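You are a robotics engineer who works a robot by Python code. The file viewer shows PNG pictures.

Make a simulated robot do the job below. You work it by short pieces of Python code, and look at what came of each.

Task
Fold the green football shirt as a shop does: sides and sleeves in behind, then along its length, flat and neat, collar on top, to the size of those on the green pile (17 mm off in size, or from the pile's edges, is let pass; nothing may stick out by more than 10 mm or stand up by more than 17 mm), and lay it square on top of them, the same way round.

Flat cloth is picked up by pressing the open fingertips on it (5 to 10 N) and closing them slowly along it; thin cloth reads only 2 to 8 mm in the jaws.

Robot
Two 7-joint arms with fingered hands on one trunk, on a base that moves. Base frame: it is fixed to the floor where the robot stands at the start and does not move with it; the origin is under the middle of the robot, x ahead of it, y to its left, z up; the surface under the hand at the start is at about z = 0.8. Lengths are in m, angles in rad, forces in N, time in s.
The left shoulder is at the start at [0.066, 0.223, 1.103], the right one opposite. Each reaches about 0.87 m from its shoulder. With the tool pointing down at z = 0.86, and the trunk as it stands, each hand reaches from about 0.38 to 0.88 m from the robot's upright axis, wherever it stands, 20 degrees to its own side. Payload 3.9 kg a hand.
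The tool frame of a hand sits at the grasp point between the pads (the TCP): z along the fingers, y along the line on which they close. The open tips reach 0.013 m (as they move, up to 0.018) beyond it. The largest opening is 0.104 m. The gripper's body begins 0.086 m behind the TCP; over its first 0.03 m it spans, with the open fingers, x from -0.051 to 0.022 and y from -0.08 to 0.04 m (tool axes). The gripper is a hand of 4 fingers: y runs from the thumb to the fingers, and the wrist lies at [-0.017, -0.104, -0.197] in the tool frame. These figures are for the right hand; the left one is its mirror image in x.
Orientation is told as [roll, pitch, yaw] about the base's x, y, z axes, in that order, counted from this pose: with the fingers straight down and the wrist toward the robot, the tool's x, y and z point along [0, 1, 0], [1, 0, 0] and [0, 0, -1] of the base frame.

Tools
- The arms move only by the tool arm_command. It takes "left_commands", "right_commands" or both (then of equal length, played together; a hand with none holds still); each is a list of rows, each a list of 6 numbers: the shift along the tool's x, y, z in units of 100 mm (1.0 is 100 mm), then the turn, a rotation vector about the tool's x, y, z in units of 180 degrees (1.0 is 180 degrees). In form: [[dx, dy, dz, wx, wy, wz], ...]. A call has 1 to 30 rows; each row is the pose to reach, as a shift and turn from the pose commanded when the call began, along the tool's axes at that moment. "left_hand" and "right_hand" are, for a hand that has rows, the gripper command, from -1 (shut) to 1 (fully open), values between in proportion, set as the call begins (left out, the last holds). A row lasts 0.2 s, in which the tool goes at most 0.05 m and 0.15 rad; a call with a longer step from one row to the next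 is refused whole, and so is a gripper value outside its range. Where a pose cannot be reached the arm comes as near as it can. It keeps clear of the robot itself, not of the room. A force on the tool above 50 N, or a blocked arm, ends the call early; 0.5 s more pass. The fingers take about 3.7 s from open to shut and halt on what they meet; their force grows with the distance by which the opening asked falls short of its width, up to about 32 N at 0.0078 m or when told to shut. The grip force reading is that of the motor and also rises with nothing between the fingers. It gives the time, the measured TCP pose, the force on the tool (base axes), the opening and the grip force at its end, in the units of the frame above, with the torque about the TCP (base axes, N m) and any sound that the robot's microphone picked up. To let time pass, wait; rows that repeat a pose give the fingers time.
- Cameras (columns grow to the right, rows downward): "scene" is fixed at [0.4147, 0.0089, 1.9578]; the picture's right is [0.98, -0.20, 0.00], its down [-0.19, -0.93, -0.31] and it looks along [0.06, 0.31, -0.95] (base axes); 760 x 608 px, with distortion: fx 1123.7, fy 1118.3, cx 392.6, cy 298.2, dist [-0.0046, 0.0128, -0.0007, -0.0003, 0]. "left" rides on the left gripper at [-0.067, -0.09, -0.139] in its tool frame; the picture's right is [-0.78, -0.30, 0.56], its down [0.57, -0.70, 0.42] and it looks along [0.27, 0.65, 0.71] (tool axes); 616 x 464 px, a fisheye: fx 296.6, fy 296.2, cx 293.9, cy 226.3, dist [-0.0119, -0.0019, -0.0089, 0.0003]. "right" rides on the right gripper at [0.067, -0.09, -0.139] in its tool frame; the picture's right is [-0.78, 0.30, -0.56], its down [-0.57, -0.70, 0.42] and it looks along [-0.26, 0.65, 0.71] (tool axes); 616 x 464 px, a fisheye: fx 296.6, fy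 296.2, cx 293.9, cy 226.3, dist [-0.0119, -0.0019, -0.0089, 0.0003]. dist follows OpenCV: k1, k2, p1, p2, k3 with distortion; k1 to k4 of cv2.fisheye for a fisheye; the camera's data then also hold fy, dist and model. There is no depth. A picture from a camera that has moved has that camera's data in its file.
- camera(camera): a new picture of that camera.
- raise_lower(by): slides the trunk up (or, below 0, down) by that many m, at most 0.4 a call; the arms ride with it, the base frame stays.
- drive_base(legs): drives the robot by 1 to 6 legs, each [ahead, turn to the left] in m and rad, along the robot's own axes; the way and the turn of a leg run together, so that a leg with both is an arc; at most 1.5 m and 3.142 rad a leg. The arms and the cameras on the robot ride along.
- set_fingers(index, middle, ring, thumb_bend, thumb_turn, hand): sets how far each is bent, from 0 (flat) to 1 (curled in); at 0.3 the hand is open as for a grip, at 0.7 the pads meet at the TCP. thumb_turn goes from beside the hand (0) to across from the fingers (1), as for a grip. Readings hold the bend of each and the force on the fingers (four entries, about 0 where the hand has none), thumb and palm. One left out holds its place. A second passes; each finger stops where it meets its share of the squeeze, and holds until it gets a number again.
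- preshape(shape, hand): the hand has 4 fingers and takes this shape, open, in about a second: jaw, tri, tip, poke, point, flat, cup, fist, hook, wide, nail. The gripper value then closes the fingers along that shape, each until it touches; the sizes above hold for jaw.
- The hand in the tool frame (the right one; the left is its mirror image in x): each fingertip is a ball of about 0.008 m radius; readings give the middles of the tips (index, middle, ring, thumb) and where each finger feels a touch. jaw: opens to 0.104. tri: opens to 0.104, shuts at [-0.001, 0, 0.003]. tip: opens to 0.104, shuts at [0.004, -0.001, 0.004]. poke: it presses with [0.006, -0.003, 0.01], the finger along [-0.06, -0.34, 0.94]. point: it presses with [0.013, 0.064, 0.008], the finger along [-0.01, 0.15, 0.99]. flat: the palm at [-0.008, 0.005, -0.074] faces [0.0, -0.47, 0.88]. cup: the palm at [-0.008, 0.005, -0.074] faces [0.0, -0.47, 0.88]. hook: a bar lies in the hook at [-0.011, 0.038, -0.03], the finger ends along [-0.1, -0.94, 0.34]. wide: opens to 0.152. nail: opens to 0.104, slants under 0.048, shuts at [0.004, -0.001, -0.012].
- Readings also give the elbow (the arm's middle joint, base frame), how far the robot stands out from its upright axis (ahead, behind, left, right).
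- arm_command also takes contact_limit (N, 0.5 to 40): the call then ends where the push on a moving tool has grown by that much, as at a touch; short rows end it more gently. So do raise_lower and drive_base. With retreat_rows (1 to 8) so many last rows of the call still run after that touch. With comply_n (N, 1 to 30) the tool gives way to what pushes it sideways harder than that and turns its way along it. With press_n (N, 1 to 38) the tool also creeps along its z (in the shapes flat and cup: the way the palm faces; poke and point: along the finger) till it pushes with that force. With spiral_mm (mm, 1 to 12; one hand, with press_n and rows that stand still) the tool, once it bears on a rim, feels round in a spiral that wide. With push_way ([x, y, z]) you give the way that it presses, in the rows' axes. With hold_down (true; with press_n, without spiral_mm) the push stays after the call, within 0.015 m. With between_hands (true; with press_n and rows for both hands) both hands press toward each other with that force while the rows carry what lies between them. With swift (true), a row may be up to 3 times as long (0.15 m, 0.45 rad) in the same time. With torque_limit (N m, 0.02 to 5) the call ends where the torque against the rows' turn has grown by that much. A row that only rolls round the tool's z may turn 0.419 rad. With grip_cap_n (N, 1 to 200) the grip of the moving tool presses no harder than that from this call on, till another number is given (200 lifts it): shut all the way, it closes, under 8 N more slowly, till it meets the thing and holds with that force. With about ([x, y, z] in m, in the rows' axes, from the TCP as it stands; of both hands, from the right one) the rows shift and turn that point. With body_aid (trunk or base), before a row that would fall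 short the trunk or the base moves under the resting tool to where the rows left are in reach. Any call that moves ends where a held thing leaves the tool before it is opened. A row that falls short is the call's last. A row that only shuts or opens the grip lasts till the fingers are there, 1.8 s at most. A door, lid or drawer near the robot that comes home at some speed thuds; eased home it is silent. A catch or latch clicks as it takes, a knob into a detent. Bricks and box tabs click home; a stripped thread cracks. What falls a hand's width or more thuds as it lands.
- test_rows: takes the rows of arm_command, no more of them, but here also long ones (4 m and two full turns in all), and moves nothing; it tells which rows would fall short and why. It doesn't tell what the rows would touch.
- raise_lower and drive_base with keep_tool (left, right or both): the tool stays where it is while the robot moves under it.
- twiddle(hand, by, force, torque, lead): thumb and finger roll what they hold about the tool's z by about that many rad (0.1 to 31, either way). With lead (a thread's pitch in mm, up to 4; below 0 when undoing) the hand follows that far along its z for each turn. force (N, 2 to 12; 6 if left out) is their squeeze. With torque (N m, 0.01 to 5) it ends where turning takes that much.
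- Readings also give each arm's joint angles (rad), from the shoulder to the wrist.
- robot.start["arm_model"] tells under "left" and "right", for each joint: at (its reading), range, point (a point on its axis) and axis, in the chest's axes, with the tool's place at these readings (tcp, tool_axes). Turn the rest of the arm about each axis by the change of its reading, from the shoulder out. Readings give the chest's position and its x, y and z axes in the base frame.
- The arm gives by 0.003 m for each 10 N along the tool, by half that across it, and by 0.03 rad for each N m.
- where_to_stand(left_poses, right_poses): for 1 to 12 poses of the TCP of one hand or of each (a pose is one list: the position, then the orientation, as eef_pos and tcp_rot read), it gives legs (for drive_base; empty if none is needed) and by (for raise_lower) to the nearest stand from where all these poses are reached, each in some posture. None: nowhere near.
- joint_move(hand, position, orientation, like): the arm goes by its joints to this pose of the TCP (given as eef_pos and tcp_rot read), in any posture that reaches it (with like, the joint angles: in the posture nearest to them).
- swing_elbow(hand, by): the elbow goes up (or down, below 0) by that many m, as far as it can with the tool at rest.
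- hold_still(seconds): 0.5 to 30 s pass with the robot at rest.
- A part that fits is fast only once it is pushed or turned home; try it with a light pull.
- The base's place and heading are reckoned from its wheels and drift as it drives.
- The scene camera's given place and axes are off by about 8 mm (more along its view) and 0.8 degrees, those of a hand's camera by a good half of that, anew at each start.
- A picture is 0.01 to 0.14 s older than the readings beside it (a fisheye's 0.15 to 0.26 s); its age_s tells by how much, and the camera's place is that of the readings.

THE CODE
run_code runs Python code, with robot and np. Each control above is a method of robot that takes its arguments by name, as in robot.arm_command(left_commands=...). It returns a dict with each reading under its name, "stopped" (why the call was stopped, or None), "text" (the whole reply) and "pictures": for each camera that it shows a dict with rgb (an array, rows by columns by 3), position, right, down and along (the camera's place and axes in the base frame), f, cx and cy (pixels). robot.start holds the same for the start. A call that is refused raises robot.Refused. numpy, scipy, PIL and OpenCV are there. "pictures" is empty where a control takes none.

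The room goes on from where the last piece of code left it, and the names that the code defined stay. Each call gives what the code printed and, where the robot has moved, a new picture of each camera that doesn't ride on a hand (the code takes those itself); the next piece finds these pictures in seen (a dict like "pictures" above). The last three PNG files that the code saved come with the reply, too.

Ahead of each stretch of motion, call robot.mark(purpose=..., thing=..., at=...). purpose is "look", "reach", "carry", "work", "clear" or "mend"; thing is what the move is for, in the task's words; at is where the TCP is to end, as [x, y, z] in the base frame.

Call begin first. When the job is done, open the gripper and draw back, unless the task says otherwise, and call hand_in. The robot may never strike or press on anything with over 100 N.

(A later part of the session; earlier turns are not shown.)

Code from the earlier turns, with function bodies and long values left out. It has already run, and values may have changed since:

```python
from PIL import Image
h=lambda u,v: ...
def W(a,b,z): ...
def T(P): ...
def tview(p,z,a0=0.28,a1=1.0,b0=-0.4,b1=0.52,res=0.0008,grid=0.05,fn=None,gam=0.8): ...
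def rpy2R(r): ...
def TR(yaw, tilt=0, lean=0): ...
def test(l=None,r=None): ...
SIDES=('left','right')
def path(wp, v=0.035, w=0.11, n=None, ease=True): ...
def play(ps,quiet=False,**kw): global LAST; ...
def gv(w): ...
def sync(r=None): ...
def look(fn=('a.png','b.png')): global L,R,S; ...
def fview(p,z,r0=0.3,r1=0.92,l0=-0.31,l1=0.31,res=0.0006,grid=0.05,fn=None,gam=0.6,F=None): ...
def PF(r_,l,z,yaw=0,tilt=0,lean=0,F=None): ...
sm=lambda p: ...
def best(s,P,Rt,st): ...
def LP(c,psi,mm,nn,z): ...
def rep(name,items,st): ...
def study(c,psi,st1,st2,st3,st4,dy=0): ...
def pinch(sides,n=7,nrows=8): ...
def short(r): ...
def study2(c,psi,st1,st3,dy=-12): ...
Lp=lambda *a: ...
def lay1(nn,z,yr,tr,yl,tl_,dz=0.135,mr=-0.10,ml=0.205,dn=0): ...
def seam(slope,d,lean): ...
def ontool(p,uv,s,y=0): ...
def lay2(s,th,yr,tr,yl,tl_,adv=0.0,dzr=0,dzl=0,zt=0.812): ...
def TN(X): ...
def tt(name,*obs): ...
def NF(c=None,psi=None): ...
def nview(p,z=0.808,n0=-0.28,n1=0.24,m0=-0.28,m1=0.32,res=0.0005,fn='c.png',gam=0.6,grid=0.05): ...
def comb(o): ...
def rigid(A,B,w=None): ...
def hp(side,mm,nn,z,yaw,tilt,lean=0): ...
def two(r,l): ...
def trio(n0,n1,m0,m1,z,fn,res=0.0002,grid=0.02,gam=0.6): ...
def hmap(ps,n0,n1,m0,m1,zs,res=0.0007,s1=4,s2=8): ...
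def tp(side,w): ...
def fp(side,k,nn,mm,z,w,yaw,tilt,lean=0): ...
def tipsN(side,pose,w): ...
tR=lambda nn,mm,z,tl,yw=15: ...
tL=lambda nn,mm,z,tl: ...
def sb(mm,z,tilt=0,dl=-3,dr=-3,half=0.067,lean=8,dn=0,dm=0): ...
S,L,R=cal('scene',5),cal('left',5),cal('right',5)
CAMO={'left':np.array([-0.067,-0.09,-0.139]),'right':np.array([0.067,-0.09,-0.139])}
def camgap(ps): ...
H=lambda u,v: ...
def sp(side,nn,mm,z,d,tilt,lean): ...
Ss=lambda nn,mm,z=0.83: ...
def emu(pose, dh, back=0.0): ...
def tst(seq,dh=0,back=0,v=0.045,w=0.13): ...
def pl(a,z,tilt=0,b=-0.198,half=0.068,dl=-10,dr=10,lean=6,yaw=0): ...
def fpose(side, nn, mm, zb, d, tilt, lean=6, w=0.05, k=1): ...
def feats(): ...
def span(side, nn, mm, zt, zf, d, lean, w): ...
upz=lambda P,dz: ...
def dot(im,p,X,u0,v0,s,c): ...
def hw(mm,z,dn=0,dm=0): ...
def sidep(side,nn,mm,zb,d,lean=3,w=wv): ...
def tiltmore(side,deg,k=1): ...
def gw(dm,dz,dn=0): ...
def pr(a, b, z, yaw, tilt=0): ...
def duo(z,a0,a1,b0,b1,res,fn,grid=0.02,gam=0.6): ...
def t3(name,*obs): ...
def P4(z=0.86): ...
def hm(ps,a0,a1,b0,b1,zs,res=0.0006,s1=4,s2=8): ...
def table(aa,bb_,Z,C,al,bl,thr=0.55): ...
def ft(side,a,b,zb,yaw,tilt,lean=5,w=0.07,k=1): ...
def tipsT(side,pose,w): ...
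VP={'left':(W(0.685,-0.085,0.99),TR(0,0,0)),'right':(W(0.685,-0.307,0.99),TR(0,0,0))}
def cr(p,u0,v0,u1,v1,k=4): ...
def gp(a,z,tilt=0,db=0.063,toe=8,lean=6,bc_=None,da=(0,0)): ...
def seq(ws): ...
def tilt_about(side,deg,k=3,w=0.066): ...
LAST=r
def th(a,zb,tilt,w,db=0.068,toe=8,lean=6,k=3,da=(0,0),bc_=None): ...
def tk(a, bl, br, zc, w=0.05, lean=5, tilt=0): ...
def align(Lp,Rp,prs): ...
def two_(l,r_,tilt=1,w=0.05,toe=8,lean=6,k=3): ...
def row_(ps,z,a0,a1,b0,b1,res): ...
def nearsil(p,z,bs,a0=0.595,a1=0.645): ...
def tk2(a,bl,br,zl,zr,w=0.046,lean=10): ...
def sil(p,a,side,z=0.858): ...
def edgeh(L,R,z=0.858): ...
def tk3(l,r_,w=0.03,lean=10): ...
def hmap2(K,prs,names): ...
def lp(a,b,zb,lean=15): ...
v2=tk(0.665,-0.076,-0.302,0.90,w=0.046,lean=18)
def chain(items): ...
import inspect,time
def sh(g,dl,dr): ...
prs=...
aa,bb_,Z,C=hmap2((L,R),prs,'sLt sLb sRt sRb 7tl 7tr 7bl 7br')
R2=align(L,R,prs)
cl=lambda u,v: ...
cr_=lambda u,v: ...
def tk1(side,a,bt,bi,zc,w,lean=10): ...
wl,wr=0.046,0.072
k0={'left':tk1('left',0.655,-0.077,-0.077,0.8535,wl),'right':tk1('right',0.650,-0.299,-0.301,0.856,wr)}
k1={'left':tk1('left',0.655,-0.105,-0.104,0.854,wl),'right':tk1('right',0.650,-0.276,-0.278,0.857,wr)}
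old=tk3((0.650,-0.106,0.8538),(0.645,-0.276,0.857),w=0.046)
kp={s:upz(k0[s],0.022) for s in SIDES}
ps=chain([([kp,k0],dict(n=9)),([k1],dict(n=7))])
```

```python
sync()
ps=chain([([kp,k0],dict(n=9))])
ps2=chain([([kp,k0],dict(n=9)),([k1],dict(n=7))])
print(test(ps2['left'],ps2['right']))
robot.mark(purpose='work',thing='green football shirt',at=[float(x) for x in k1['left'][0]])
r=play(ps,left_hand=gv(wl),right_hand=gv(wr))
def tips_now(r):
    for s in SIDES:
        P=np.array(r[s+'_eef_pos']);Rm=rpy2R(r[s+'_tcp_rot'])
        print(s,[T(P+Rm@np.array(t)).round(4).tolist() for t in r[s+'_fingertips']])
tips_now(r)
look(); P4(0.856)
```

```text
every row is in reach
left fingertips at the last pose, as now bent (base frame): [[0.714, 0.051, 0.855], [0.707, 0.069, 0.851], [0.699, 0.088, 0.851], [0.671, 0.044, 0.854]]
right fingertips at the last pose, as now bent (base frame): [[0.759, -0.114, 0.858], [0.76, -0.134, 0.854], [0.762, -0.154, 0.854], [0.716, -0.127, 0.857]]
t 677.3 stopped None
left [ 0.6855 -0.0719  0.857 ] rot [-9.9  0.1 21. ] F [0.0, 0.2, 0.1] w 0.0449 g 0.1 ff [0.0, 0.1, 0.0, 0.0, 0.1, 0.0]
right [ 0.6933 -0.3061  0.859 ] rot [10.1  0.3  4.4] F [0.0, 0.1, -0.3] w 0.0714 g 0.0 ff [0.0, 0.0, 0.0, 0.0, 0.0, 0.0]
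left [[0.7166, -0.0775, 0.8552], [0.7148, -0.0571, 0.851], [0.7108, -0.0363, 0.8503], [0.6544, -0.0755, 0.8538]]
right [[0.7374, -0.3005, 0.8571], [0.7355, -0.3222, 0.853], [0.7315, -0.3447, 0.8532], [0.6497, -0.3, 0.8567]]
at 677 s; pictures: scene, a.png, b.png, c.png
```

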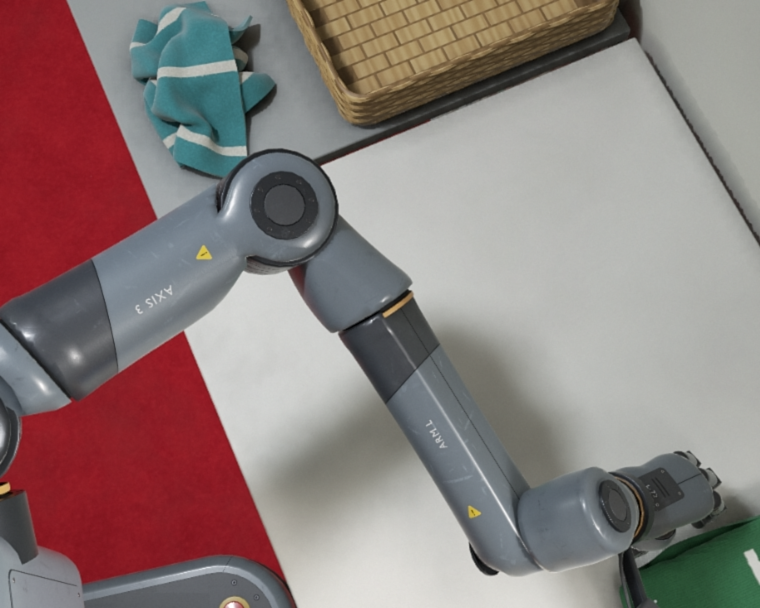

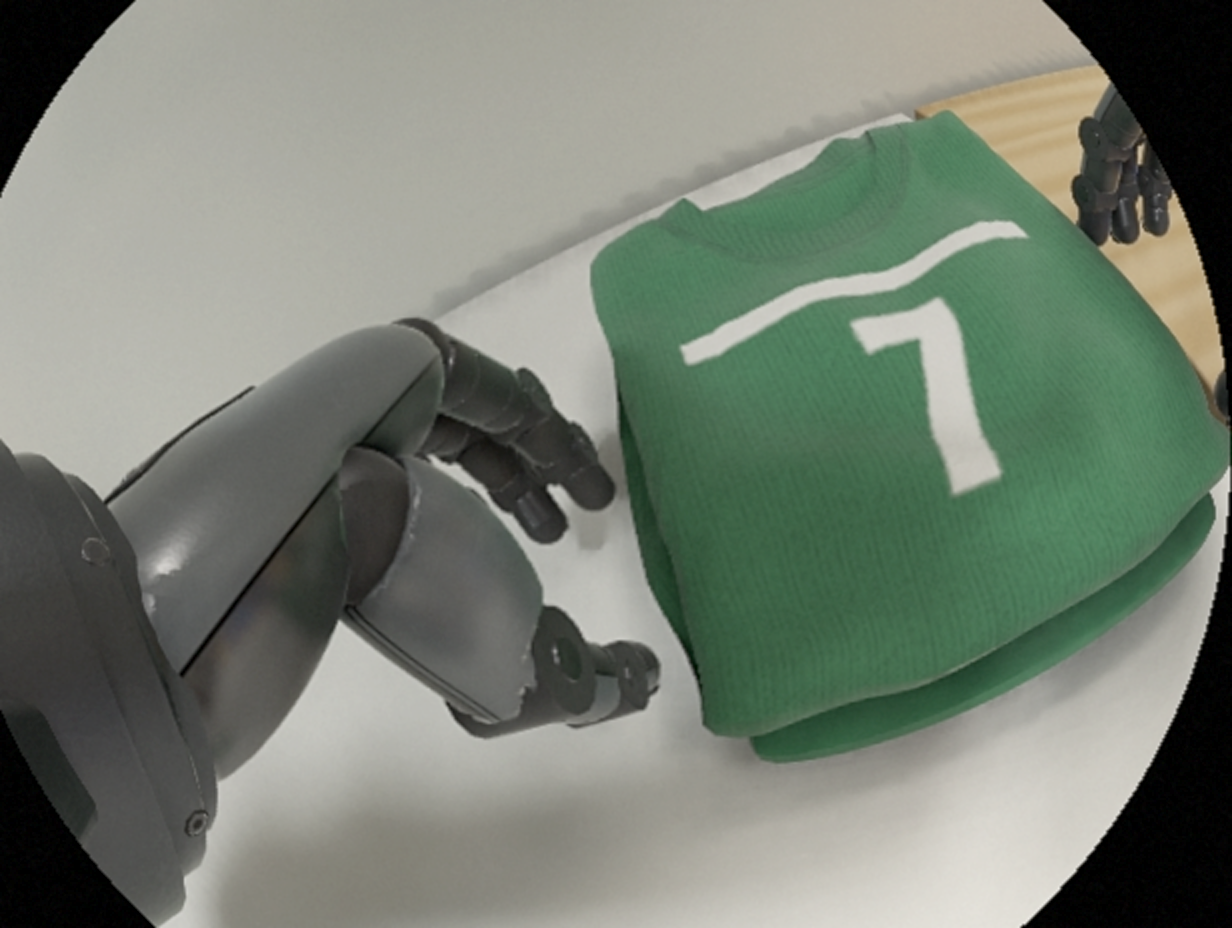

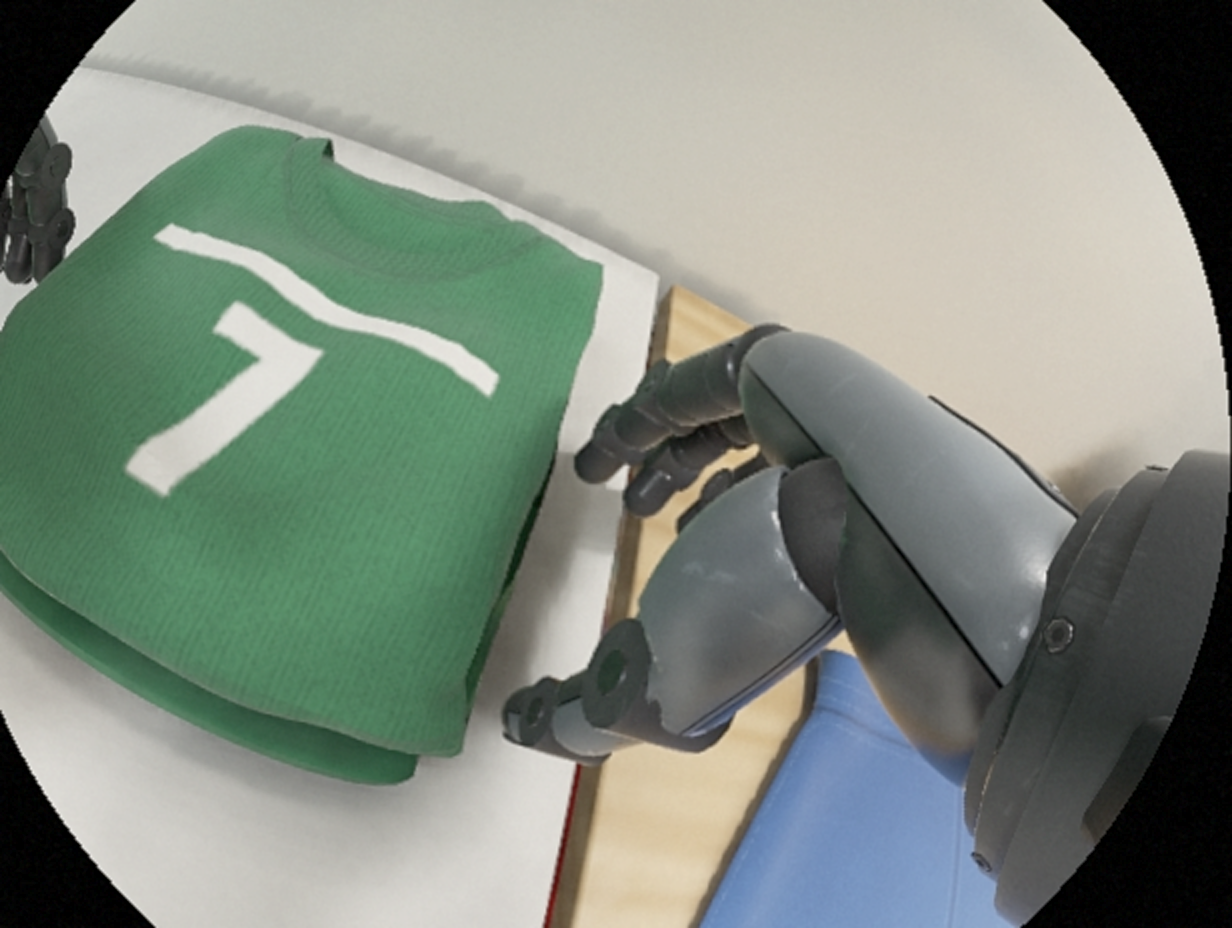

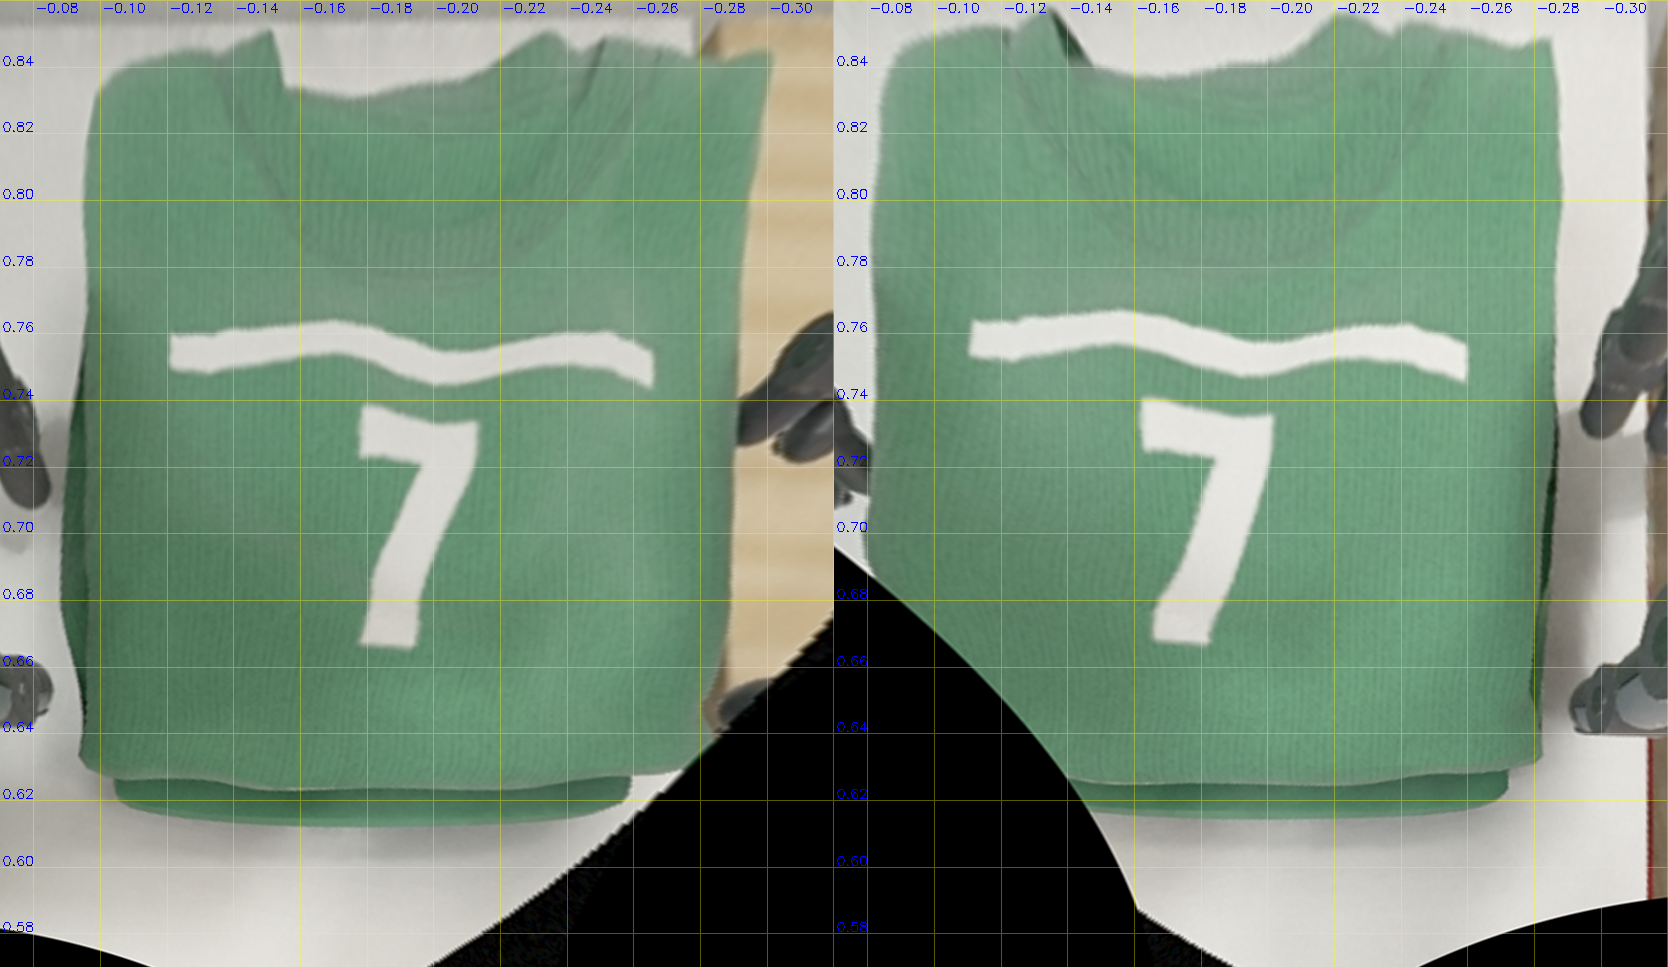

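```python
ps=chain([([k1],dict(n=7))])
for s in SIDES: ps[s]+= [ps[s][-1]]*2
r=play(ps); tips_now(r)
look(); P4(0.858)
```

```text
t 679.2 stopped None
left [ 0.6858 -0.0995  0.8574] rot [-9.9  0.1 22. ] F [-0.2, 0.6, 0.3] w 0.0449 g 0.1 ff [0.0, 0.0, 0.0, 0.0, 0.1, 0.0]
right [ 0.6937 -0.2831  0.8604] rot [10.1  0.3  4.3] F [0.0, -0.4, -0.2] w 0.0714 g 0.0 ff [0.1, 0.0, 0.1, 0.0, 0.0, 0.1]
left [[0.7169, -0.1046, 0.8556], [0.7149, -0.0842, 0.8514], [0.7105, -0.0635, 0.8507], [0.6547, -0.1037, 0.8542]]
right [[0.7378, -0.2776, 0.8585], [0.7359, -0.2993, 0.8544], [0.7318, -0.3218, 0.8546], [0.6501, -0.2769, 0.8581]]
at 679 s; pictures: scene, a.png, b.png, c.png
```

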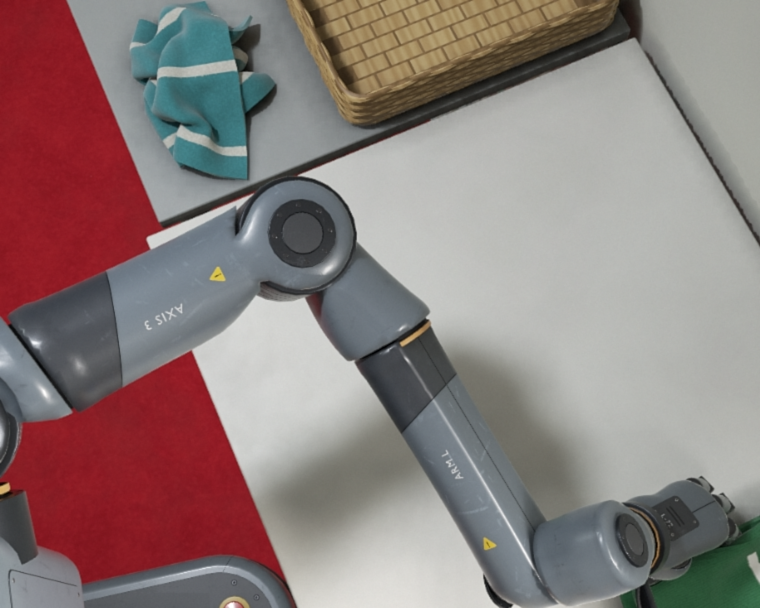

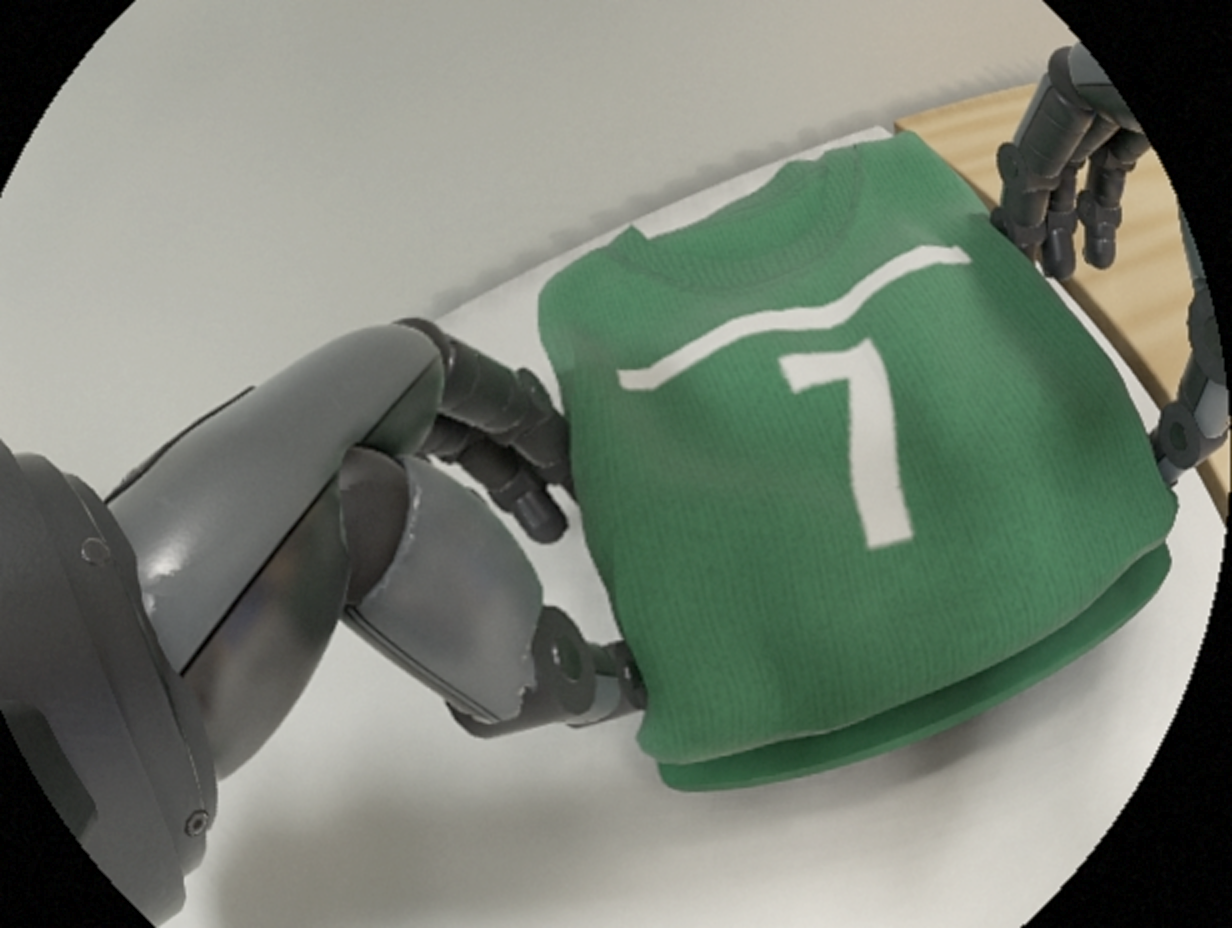

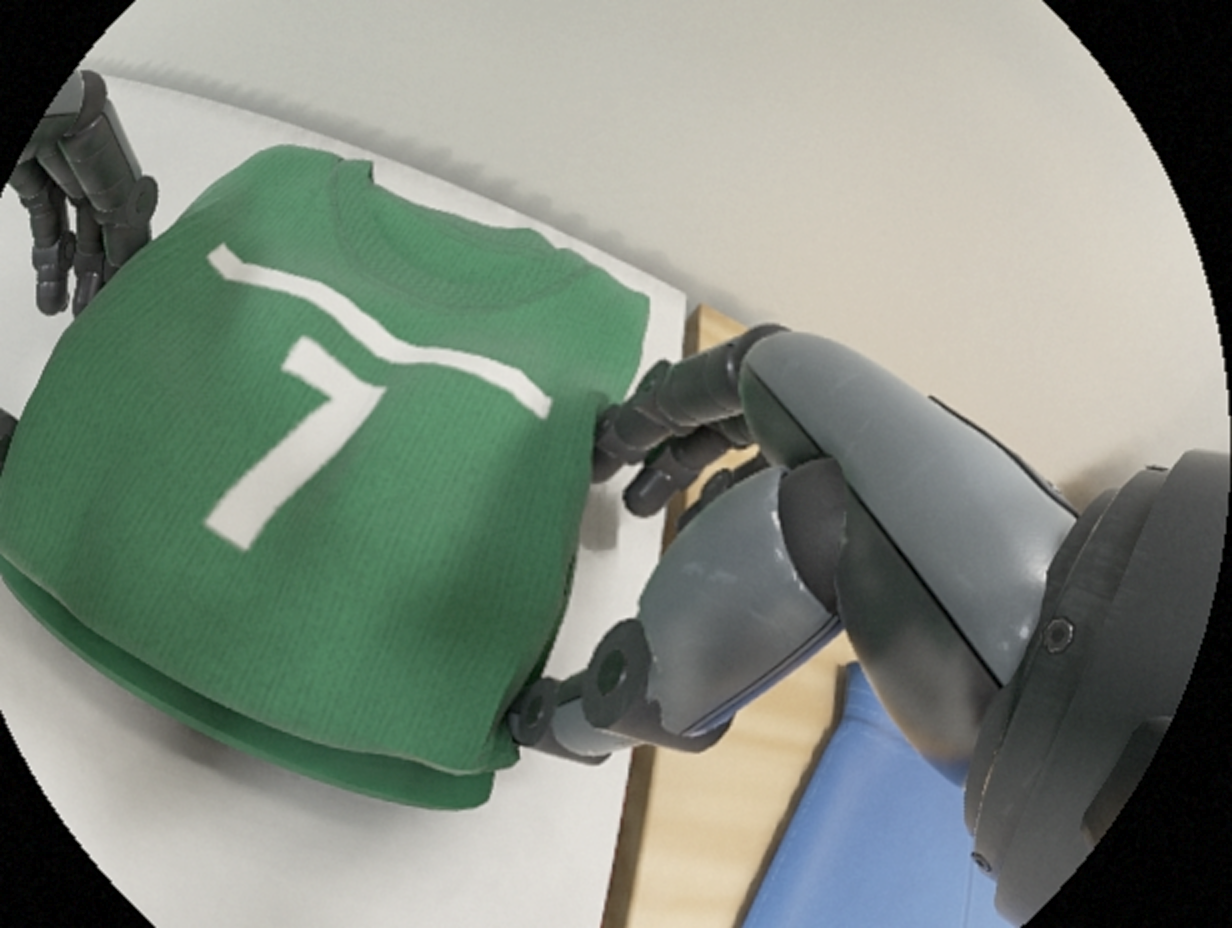

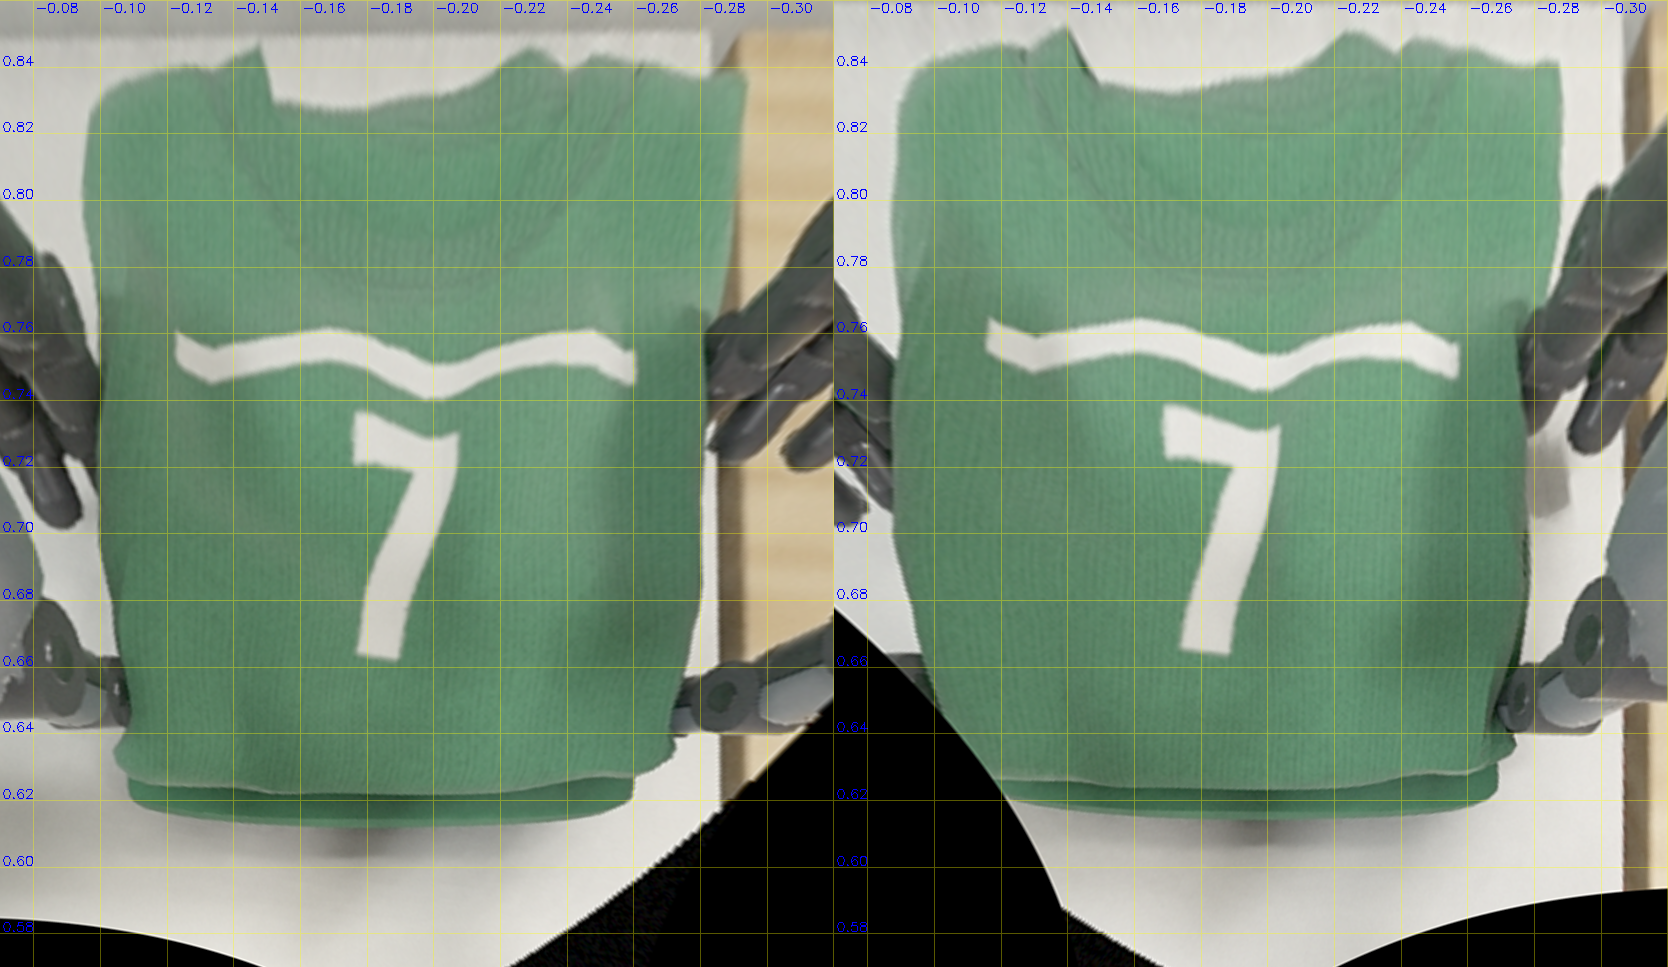

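```python
robot.mark(purpose='clear',thing='green football shirt',at=[float(x) for x in v2['left'][0]])
ps=chain([([k0],dict(n=8)),([v2],dict(n=6))])
print(test(ps['left'],ps['right']).split('\n')[0])
r=play(ps)
look(); P4(0.858); edgeh(L,R)
```

```text
every row is in reach
t 682.4 stopped None
left [ 0.6959 -0.0706  0.9031] rot [-17.8  -0.1  20.9] F [-0.1, 0.0, 0.0] w 0.0449 g 0.0 ff [0.0, 0.0, 0.1, 0.0, 0.2, 0.1]
right [ 0.696  -0.3083  0.9025] rot [17.8  0.1  4.3] F [0.0, 0.0, -0.4] w 0.0714 g 0.0 ff [0.0, 0.0, 0.0, 0.0, 0.0, 0.0]
0.64 L -0.1004 R -0.2798 w 0.1794 [[np.float64(0.87), np.float64(0.877)], [np.float64(0.859), np.float64(0.868)]]
0.66 L -0.1006 R -0.2994 w 0.1988 [[np.float64(0.874), np.float64(0.882)], [np.float64(0.843), np.float64(0.851)]]
0.68 L -0.0954 R -0.2814 w 0.1860 [[np.float64(0.874), np.float64(0.881)], [np.float64(0.868), np.float64(0.876)]]
0.70 L -0.0954 R -0.2812 w 0.1858 [[np.float64(0.877), np.float64(0.884)], [np.float64(0.869), np.float64(0.876)]]
0.72 L -0.0976 R -0.2804 w 0.1828 [[np.float64(0.879), np.float64(0.886)], [np.float64(0.87), np.float64(0.878)]]
0.74 L -0.0956 R -0.2806 w 0.1850 [[np.float64(0.876), np.float64(0.883)], [np.float64(0.871), np.float64(0.878)]]
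0.76 L -0.0972 R -0.2840 w 0.1868 [[np.float64(0.878), np.float64(0.885)], [np.float64(0.87), np.float64(0.877)]]
0.78 L -0.0974 R -0.2836 w 0.1862 [[np.float64(0.877), np.float64(0.885)], [np.float64(0.871), np.float64(0.879)]]
0.80 L -0.0986 R -0.2846 w 0.1860 [[np.float64(0.877), np.float64(0.884)], [np.float64(0.872), np.float64(0.879)]]
at 682 s; pictures: scene, a.png, b.png, c.png
```

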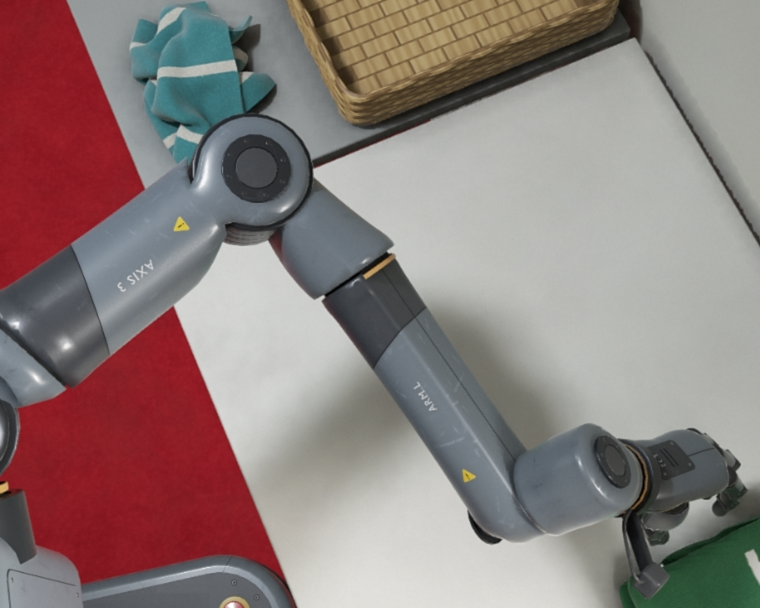

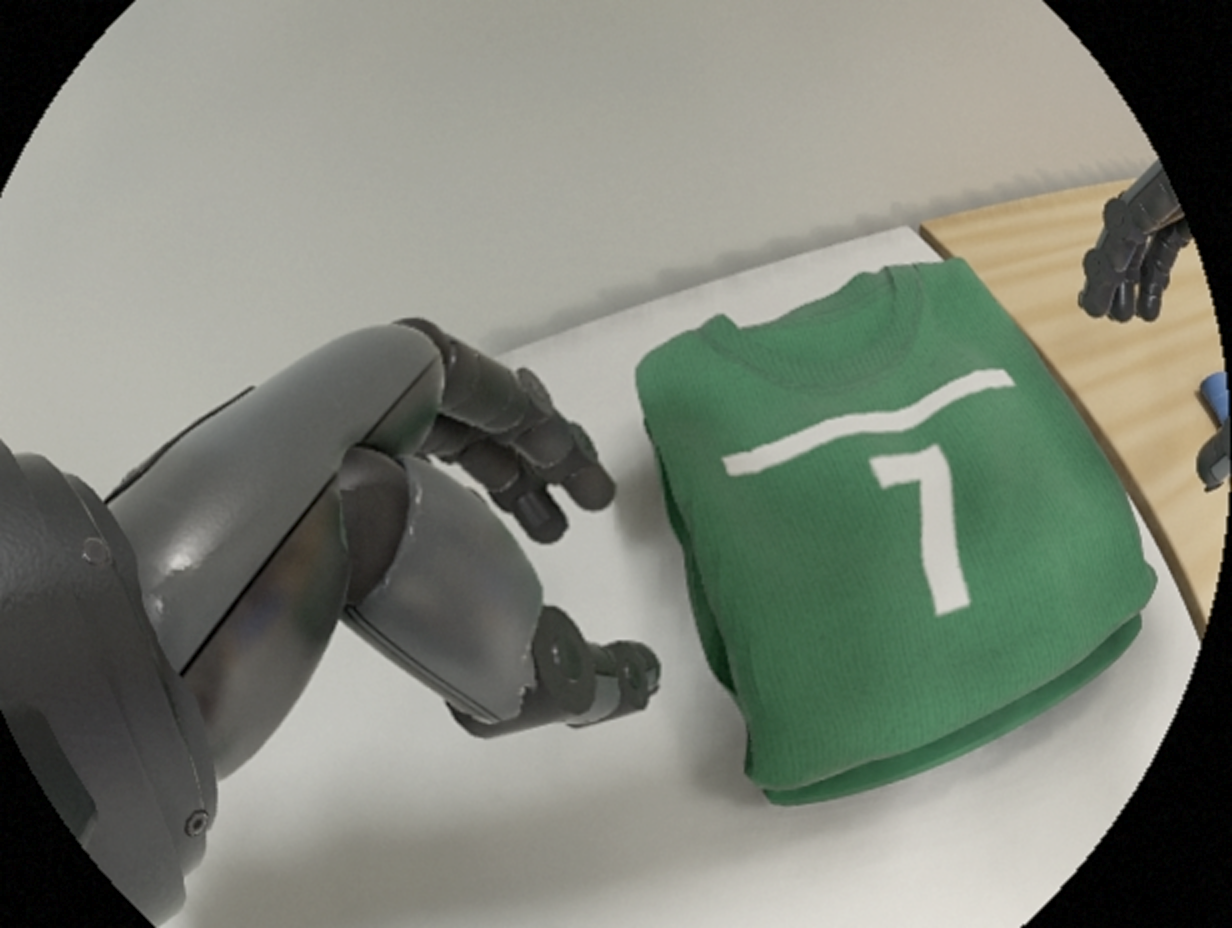

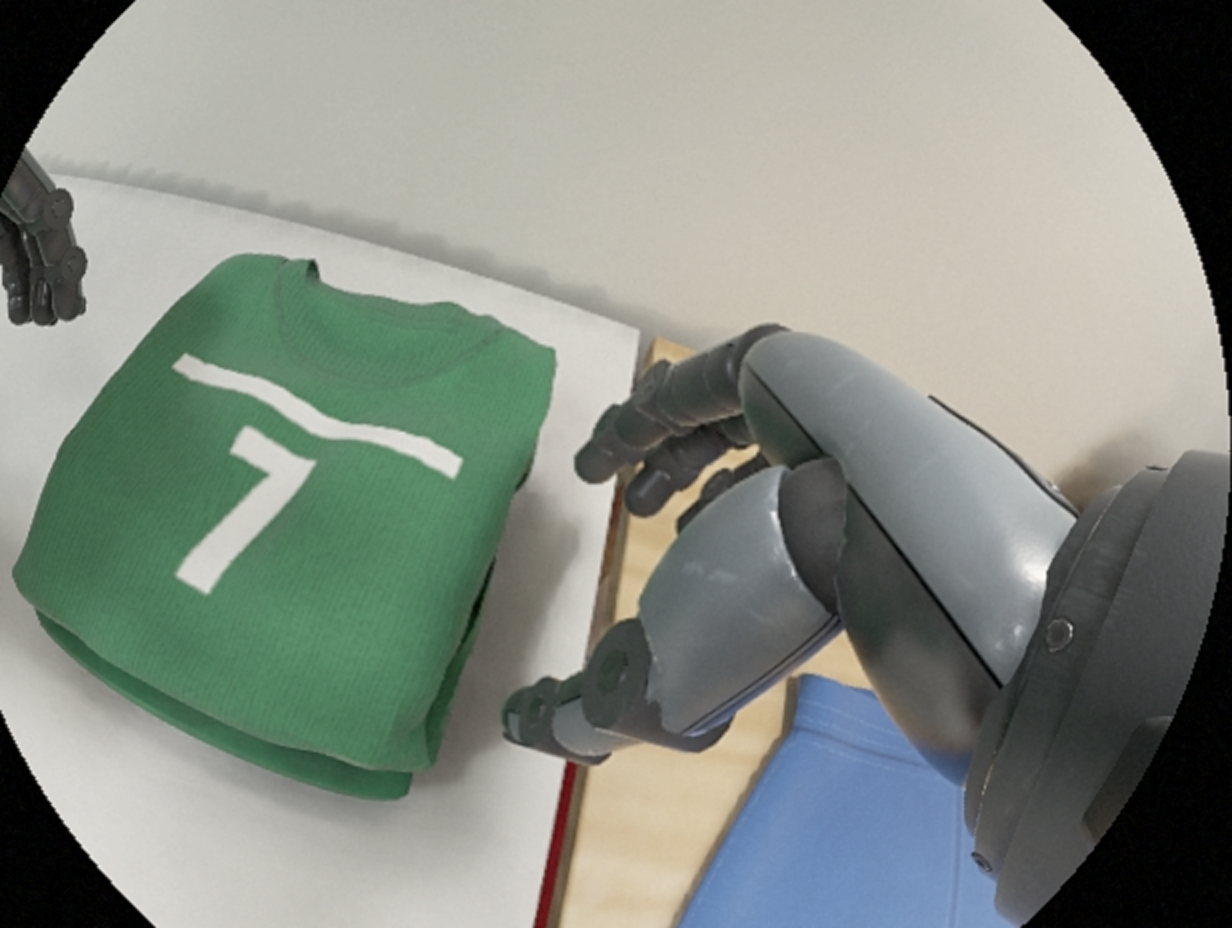

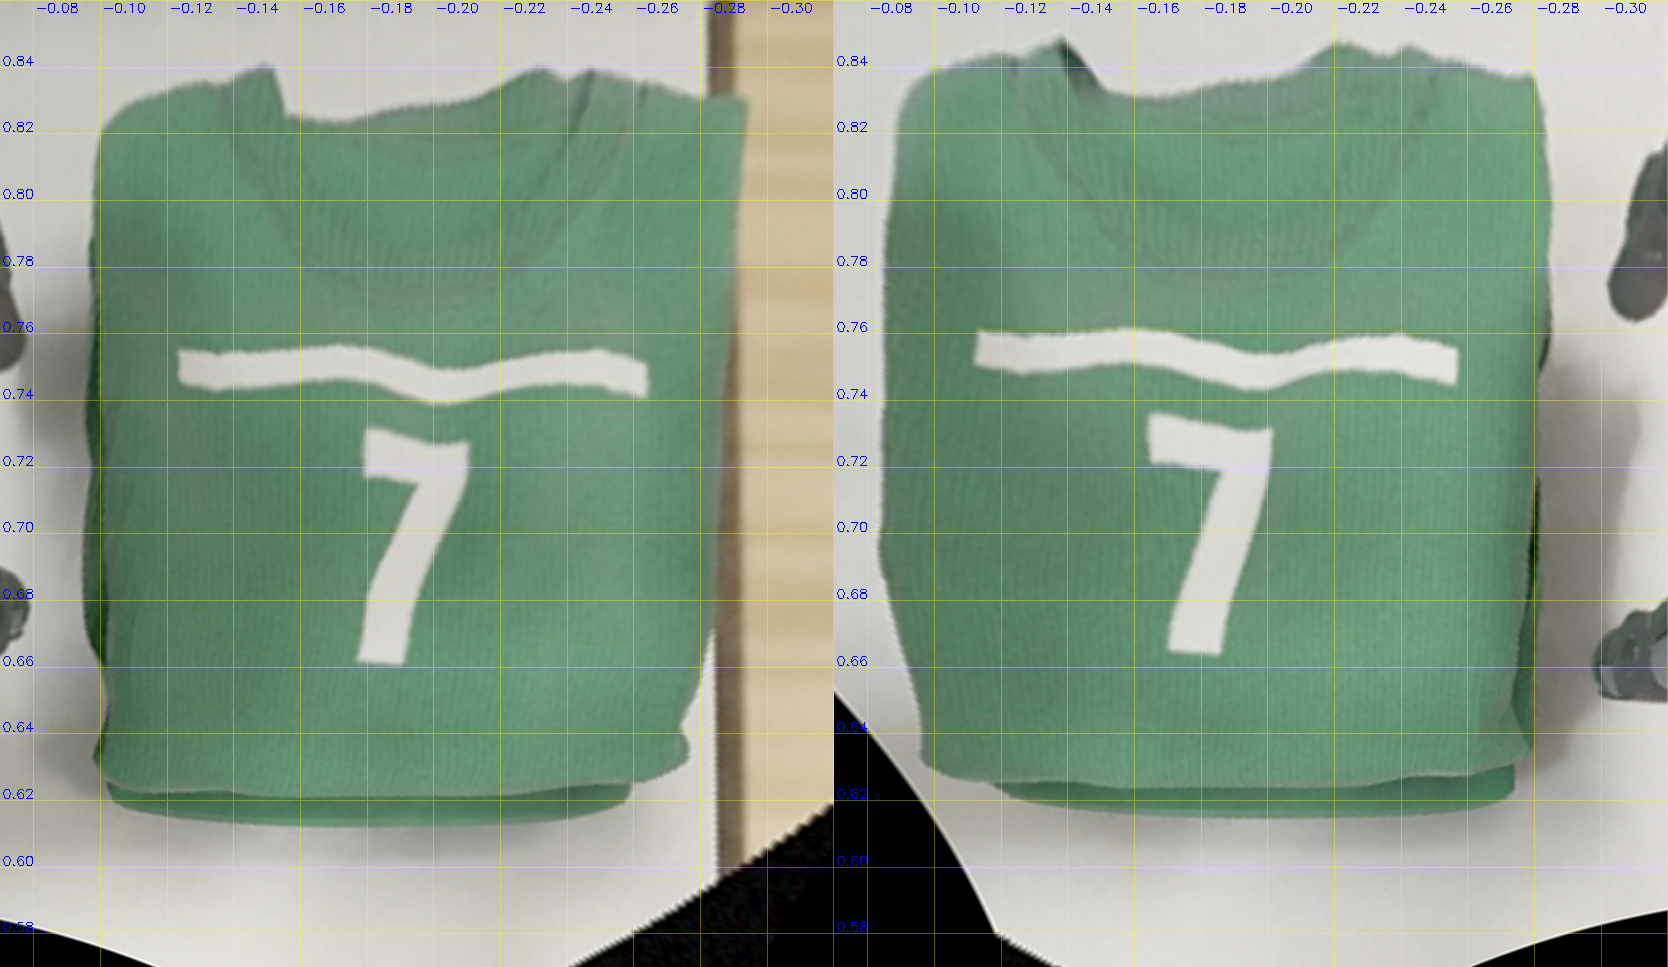

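```python
prs=[(h(723,459),h(184,353)),(h(731,478),h(172,369)),(h(1004,369),h(462,460)),(h(1015,385),h(455,479)),(h(870,460),h(245,425)),(h(937,444),h(316,462)),(h(938,617),h(175,576)),(h(971,604),h(208,596))]
aa,bb_,Z,C=hmap2((L,R),prs,'sLt sLb sRt sRb 7tl 7tr 7bl 7br')
table(aa,bb_,Z,C,np.arange(0.82,0.62,-0.01),np.arange(-0.10,-0.285,-0.01),0.5)
K_v2=(L,R)
print(type(VP)); 
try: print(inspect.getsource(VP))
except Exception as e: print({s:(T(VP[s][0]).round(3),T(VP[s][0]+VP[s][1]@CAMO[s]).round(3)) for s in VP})
print(LAST['trunk travel left (down, up)'],LAST['chest position'],LAST['robot x, y, heading'])
```

```text
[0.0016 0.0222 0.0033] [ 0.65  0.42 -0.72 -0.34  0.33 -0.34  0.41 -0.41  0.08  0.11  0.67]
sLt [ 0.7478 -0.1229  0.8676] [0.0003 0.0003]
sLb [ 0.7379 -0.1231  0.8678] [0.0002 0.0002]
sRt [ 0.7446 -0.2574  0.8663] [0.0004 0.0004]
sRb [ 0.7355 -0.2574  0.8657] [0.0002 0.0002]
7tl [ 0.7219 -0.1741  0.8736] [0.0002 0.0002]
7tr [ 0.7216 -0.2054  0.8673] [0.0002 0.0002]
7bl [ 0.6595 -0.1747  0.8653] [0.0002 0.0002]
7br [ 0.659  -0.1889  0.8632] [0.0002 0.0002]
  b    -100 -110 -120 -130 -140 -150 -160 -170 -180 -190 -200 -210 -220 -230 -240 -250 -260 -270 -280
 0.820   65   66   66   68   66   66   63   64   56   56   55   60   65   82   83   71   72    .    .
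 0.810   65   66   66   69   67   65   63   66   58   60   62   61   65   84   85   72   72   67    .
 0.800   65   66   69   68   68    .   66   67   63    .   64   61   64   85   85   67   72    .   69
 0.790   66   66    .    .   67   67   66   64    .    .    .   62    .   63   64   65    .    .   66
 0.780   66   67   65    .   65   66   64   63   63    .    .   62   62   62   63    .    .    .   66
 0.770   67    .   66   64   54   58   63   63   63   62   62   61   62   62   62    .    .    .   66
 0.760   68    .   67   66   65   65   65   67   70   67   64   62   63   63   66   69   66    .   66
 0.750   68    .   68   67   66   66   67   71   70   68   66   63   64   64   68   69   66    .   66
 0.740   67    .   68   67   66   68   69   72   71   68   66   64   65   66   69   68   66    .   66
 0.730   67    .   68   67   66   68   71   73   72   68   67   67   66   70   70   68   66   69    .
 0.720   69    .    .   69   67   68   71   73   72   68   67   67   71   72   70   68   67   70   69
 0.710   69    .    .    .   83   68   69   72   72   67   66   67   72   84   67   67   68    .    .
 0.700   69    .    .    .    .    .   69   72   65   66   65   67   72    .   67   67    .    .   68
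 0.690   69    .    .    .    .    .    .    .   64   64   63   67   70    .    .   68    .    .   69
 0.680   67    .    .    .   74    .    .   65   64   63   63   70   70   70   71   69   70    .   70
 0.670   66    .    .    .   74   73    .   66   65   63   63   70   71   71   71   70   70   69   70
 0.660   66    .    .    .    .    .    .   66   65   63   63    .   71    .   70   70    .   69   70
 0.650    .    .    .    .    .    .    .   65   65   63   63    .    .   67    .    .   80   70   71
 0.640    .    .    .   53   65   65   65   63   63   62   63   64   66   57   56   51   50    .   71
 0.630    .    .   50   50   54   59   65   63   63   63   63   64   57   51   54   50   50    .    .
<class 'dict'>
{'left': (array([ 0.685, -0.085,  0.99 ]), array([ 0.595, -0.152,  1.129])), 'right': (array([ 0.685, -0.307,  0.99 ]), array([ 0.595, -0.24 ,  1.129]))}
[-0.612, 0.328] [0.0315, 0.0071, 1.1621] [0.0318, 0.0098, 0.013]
at 682 s; pictures: none, as the robot has not moved
```

```python
print(T(L['position']).round(3),LAST['left_elbow'],LAST['right_elbow'])
for a,b,z,yaw,tilt,lean in ((0.80,-0.07,1.0,8,0,10),(0.78,-0.07,1.0,8,-15,10),(0.76,-0.06,1.0,8,-25,10),(0.80,-0.06,0.98,8,-20,10),(0.80,-0.05,0.98,-30,0,10),(0.82,-0.06,0.97,-45,0,10),(0.80,-0.09,0.97,-45,-10,10),(0.85,-0.08,0.97,-30,0,10),(0.83,-0.10,0.97,-60,0,0)):
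    p=(W(a,b,z),TR(yaw,tilt,lean)); ps=path({'left':[p]},n=12)
    print((a,b,z,yaw,tilt,lean),'cam',T(p[0]+p[1]@CAMO['left']).round(3),test(ps['left']).split('\n')[0][:150])
```

```text
[ 0.613 -0.104  1.058] [0.3592, 0.388, 1.1548] [0.3452, -0.3989, 1.154]
(0.8, -0.07, 1.0, 8, 0, 10) cam [ 0.717 -0.124  1.149] every row is in reach
(0.78, -0.07, 1.0, 8, -15, 10) cam [ 0.738 -0.118  1.167] every row is in reach
(0.76, -0.06, 1.0, 8, -25, 10) cam [ 0.747 -0.104  1.173] every row is in reach
(0.8, -0.06, 0.98, 8, -20, 10) cam [ 0.772 -0.106  1.15 ] every row is in reach
(0.8, -0.05, 0.98, -30, 0, 10) cam [ 0.701 -0.041  1.129] every row is in reach
(0.82, -0.06, 0.97, -45, 0, 10) cam [ 0.727 -0.026  1.119] every row is in reach
(0.8, -0.09, 0.97, -45, -10, 10) cam [ 0.726 -0.075  1.132] left hand would fall short: row 11, 12 (row 11: the arm is stretched; short by 0.003 m and 0.017 rad; no clear posture reaches the last pose from here
(0.85, -0.08, 0.97, -30, 0, 10) cam [ 0.751 -0.071  1.119] every row is in reach
(0.83, -0.1, 0.97, -60, 0, 0) cam [ 0.727 -0.056  1.109] left hand would fall short: row 11, 12 (row 11: the arm is stretched; short by 0.007 m and 0.052 rad; no clear posture reaches the last pose from here
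at 682 s; pictures: scene
```

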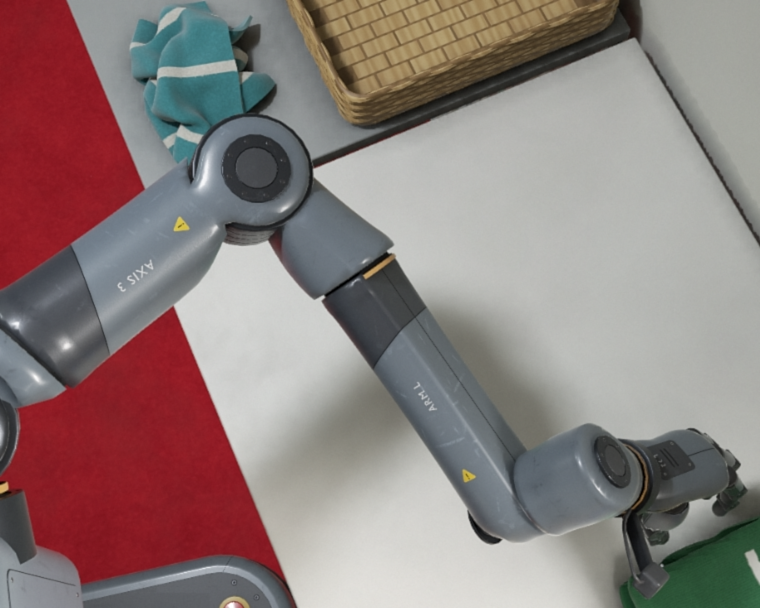

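```python
for a,z in ((0.815,0.945),(0.805,0.95),(0.80,0.96)):
    p=(W(a,-0.058,z),TR(8,-20,10)); ps=path({'left':[p]},v=0.025,w=0.07)
    tx=test(ps['left']).split('\n')[0]; print(a,z,len(ps['left']),tx,T(p[0]+p[1]@CAMO['left']).round(3))
    if tx.startswith('every'): break
robot.mark(purpose='look',thing='green football shirt',at=[float(x) for x in p[0]])
r=play(ps)
look()
print(T(L['position']))
tview(L,0.862,0.59,0.87,-0.32,-0.06,0.00025,0.02,'c.png',0.6)
```

```text
0.815 0.945 7 every row is in reach [ 0.787 -0.104  1.115]
t 684.8 stopped None
left [ 0.8126 -0.0571  0.9448] rot [-10.1  20.2  20.4] F [-0.4, 0.3, -0.2] w 0.0449 g 0.0 ff [0.0, 0.0, 0.1, 0.0, 0.0, 0.0]
right [ 0.6961 -0.3073  0.9023] rot [17.7  0.1  4.4] F [-0.1, 0.0, -0.3] w 0.0714 g 0.0 ff [0.0, 0.0, 0.1, 0.0, 0.0, 0.0]
[ 0.78937486 -0.10209713  1.11587371]
at 685 s; pictures: scene, a.png, b.png, c.png
```

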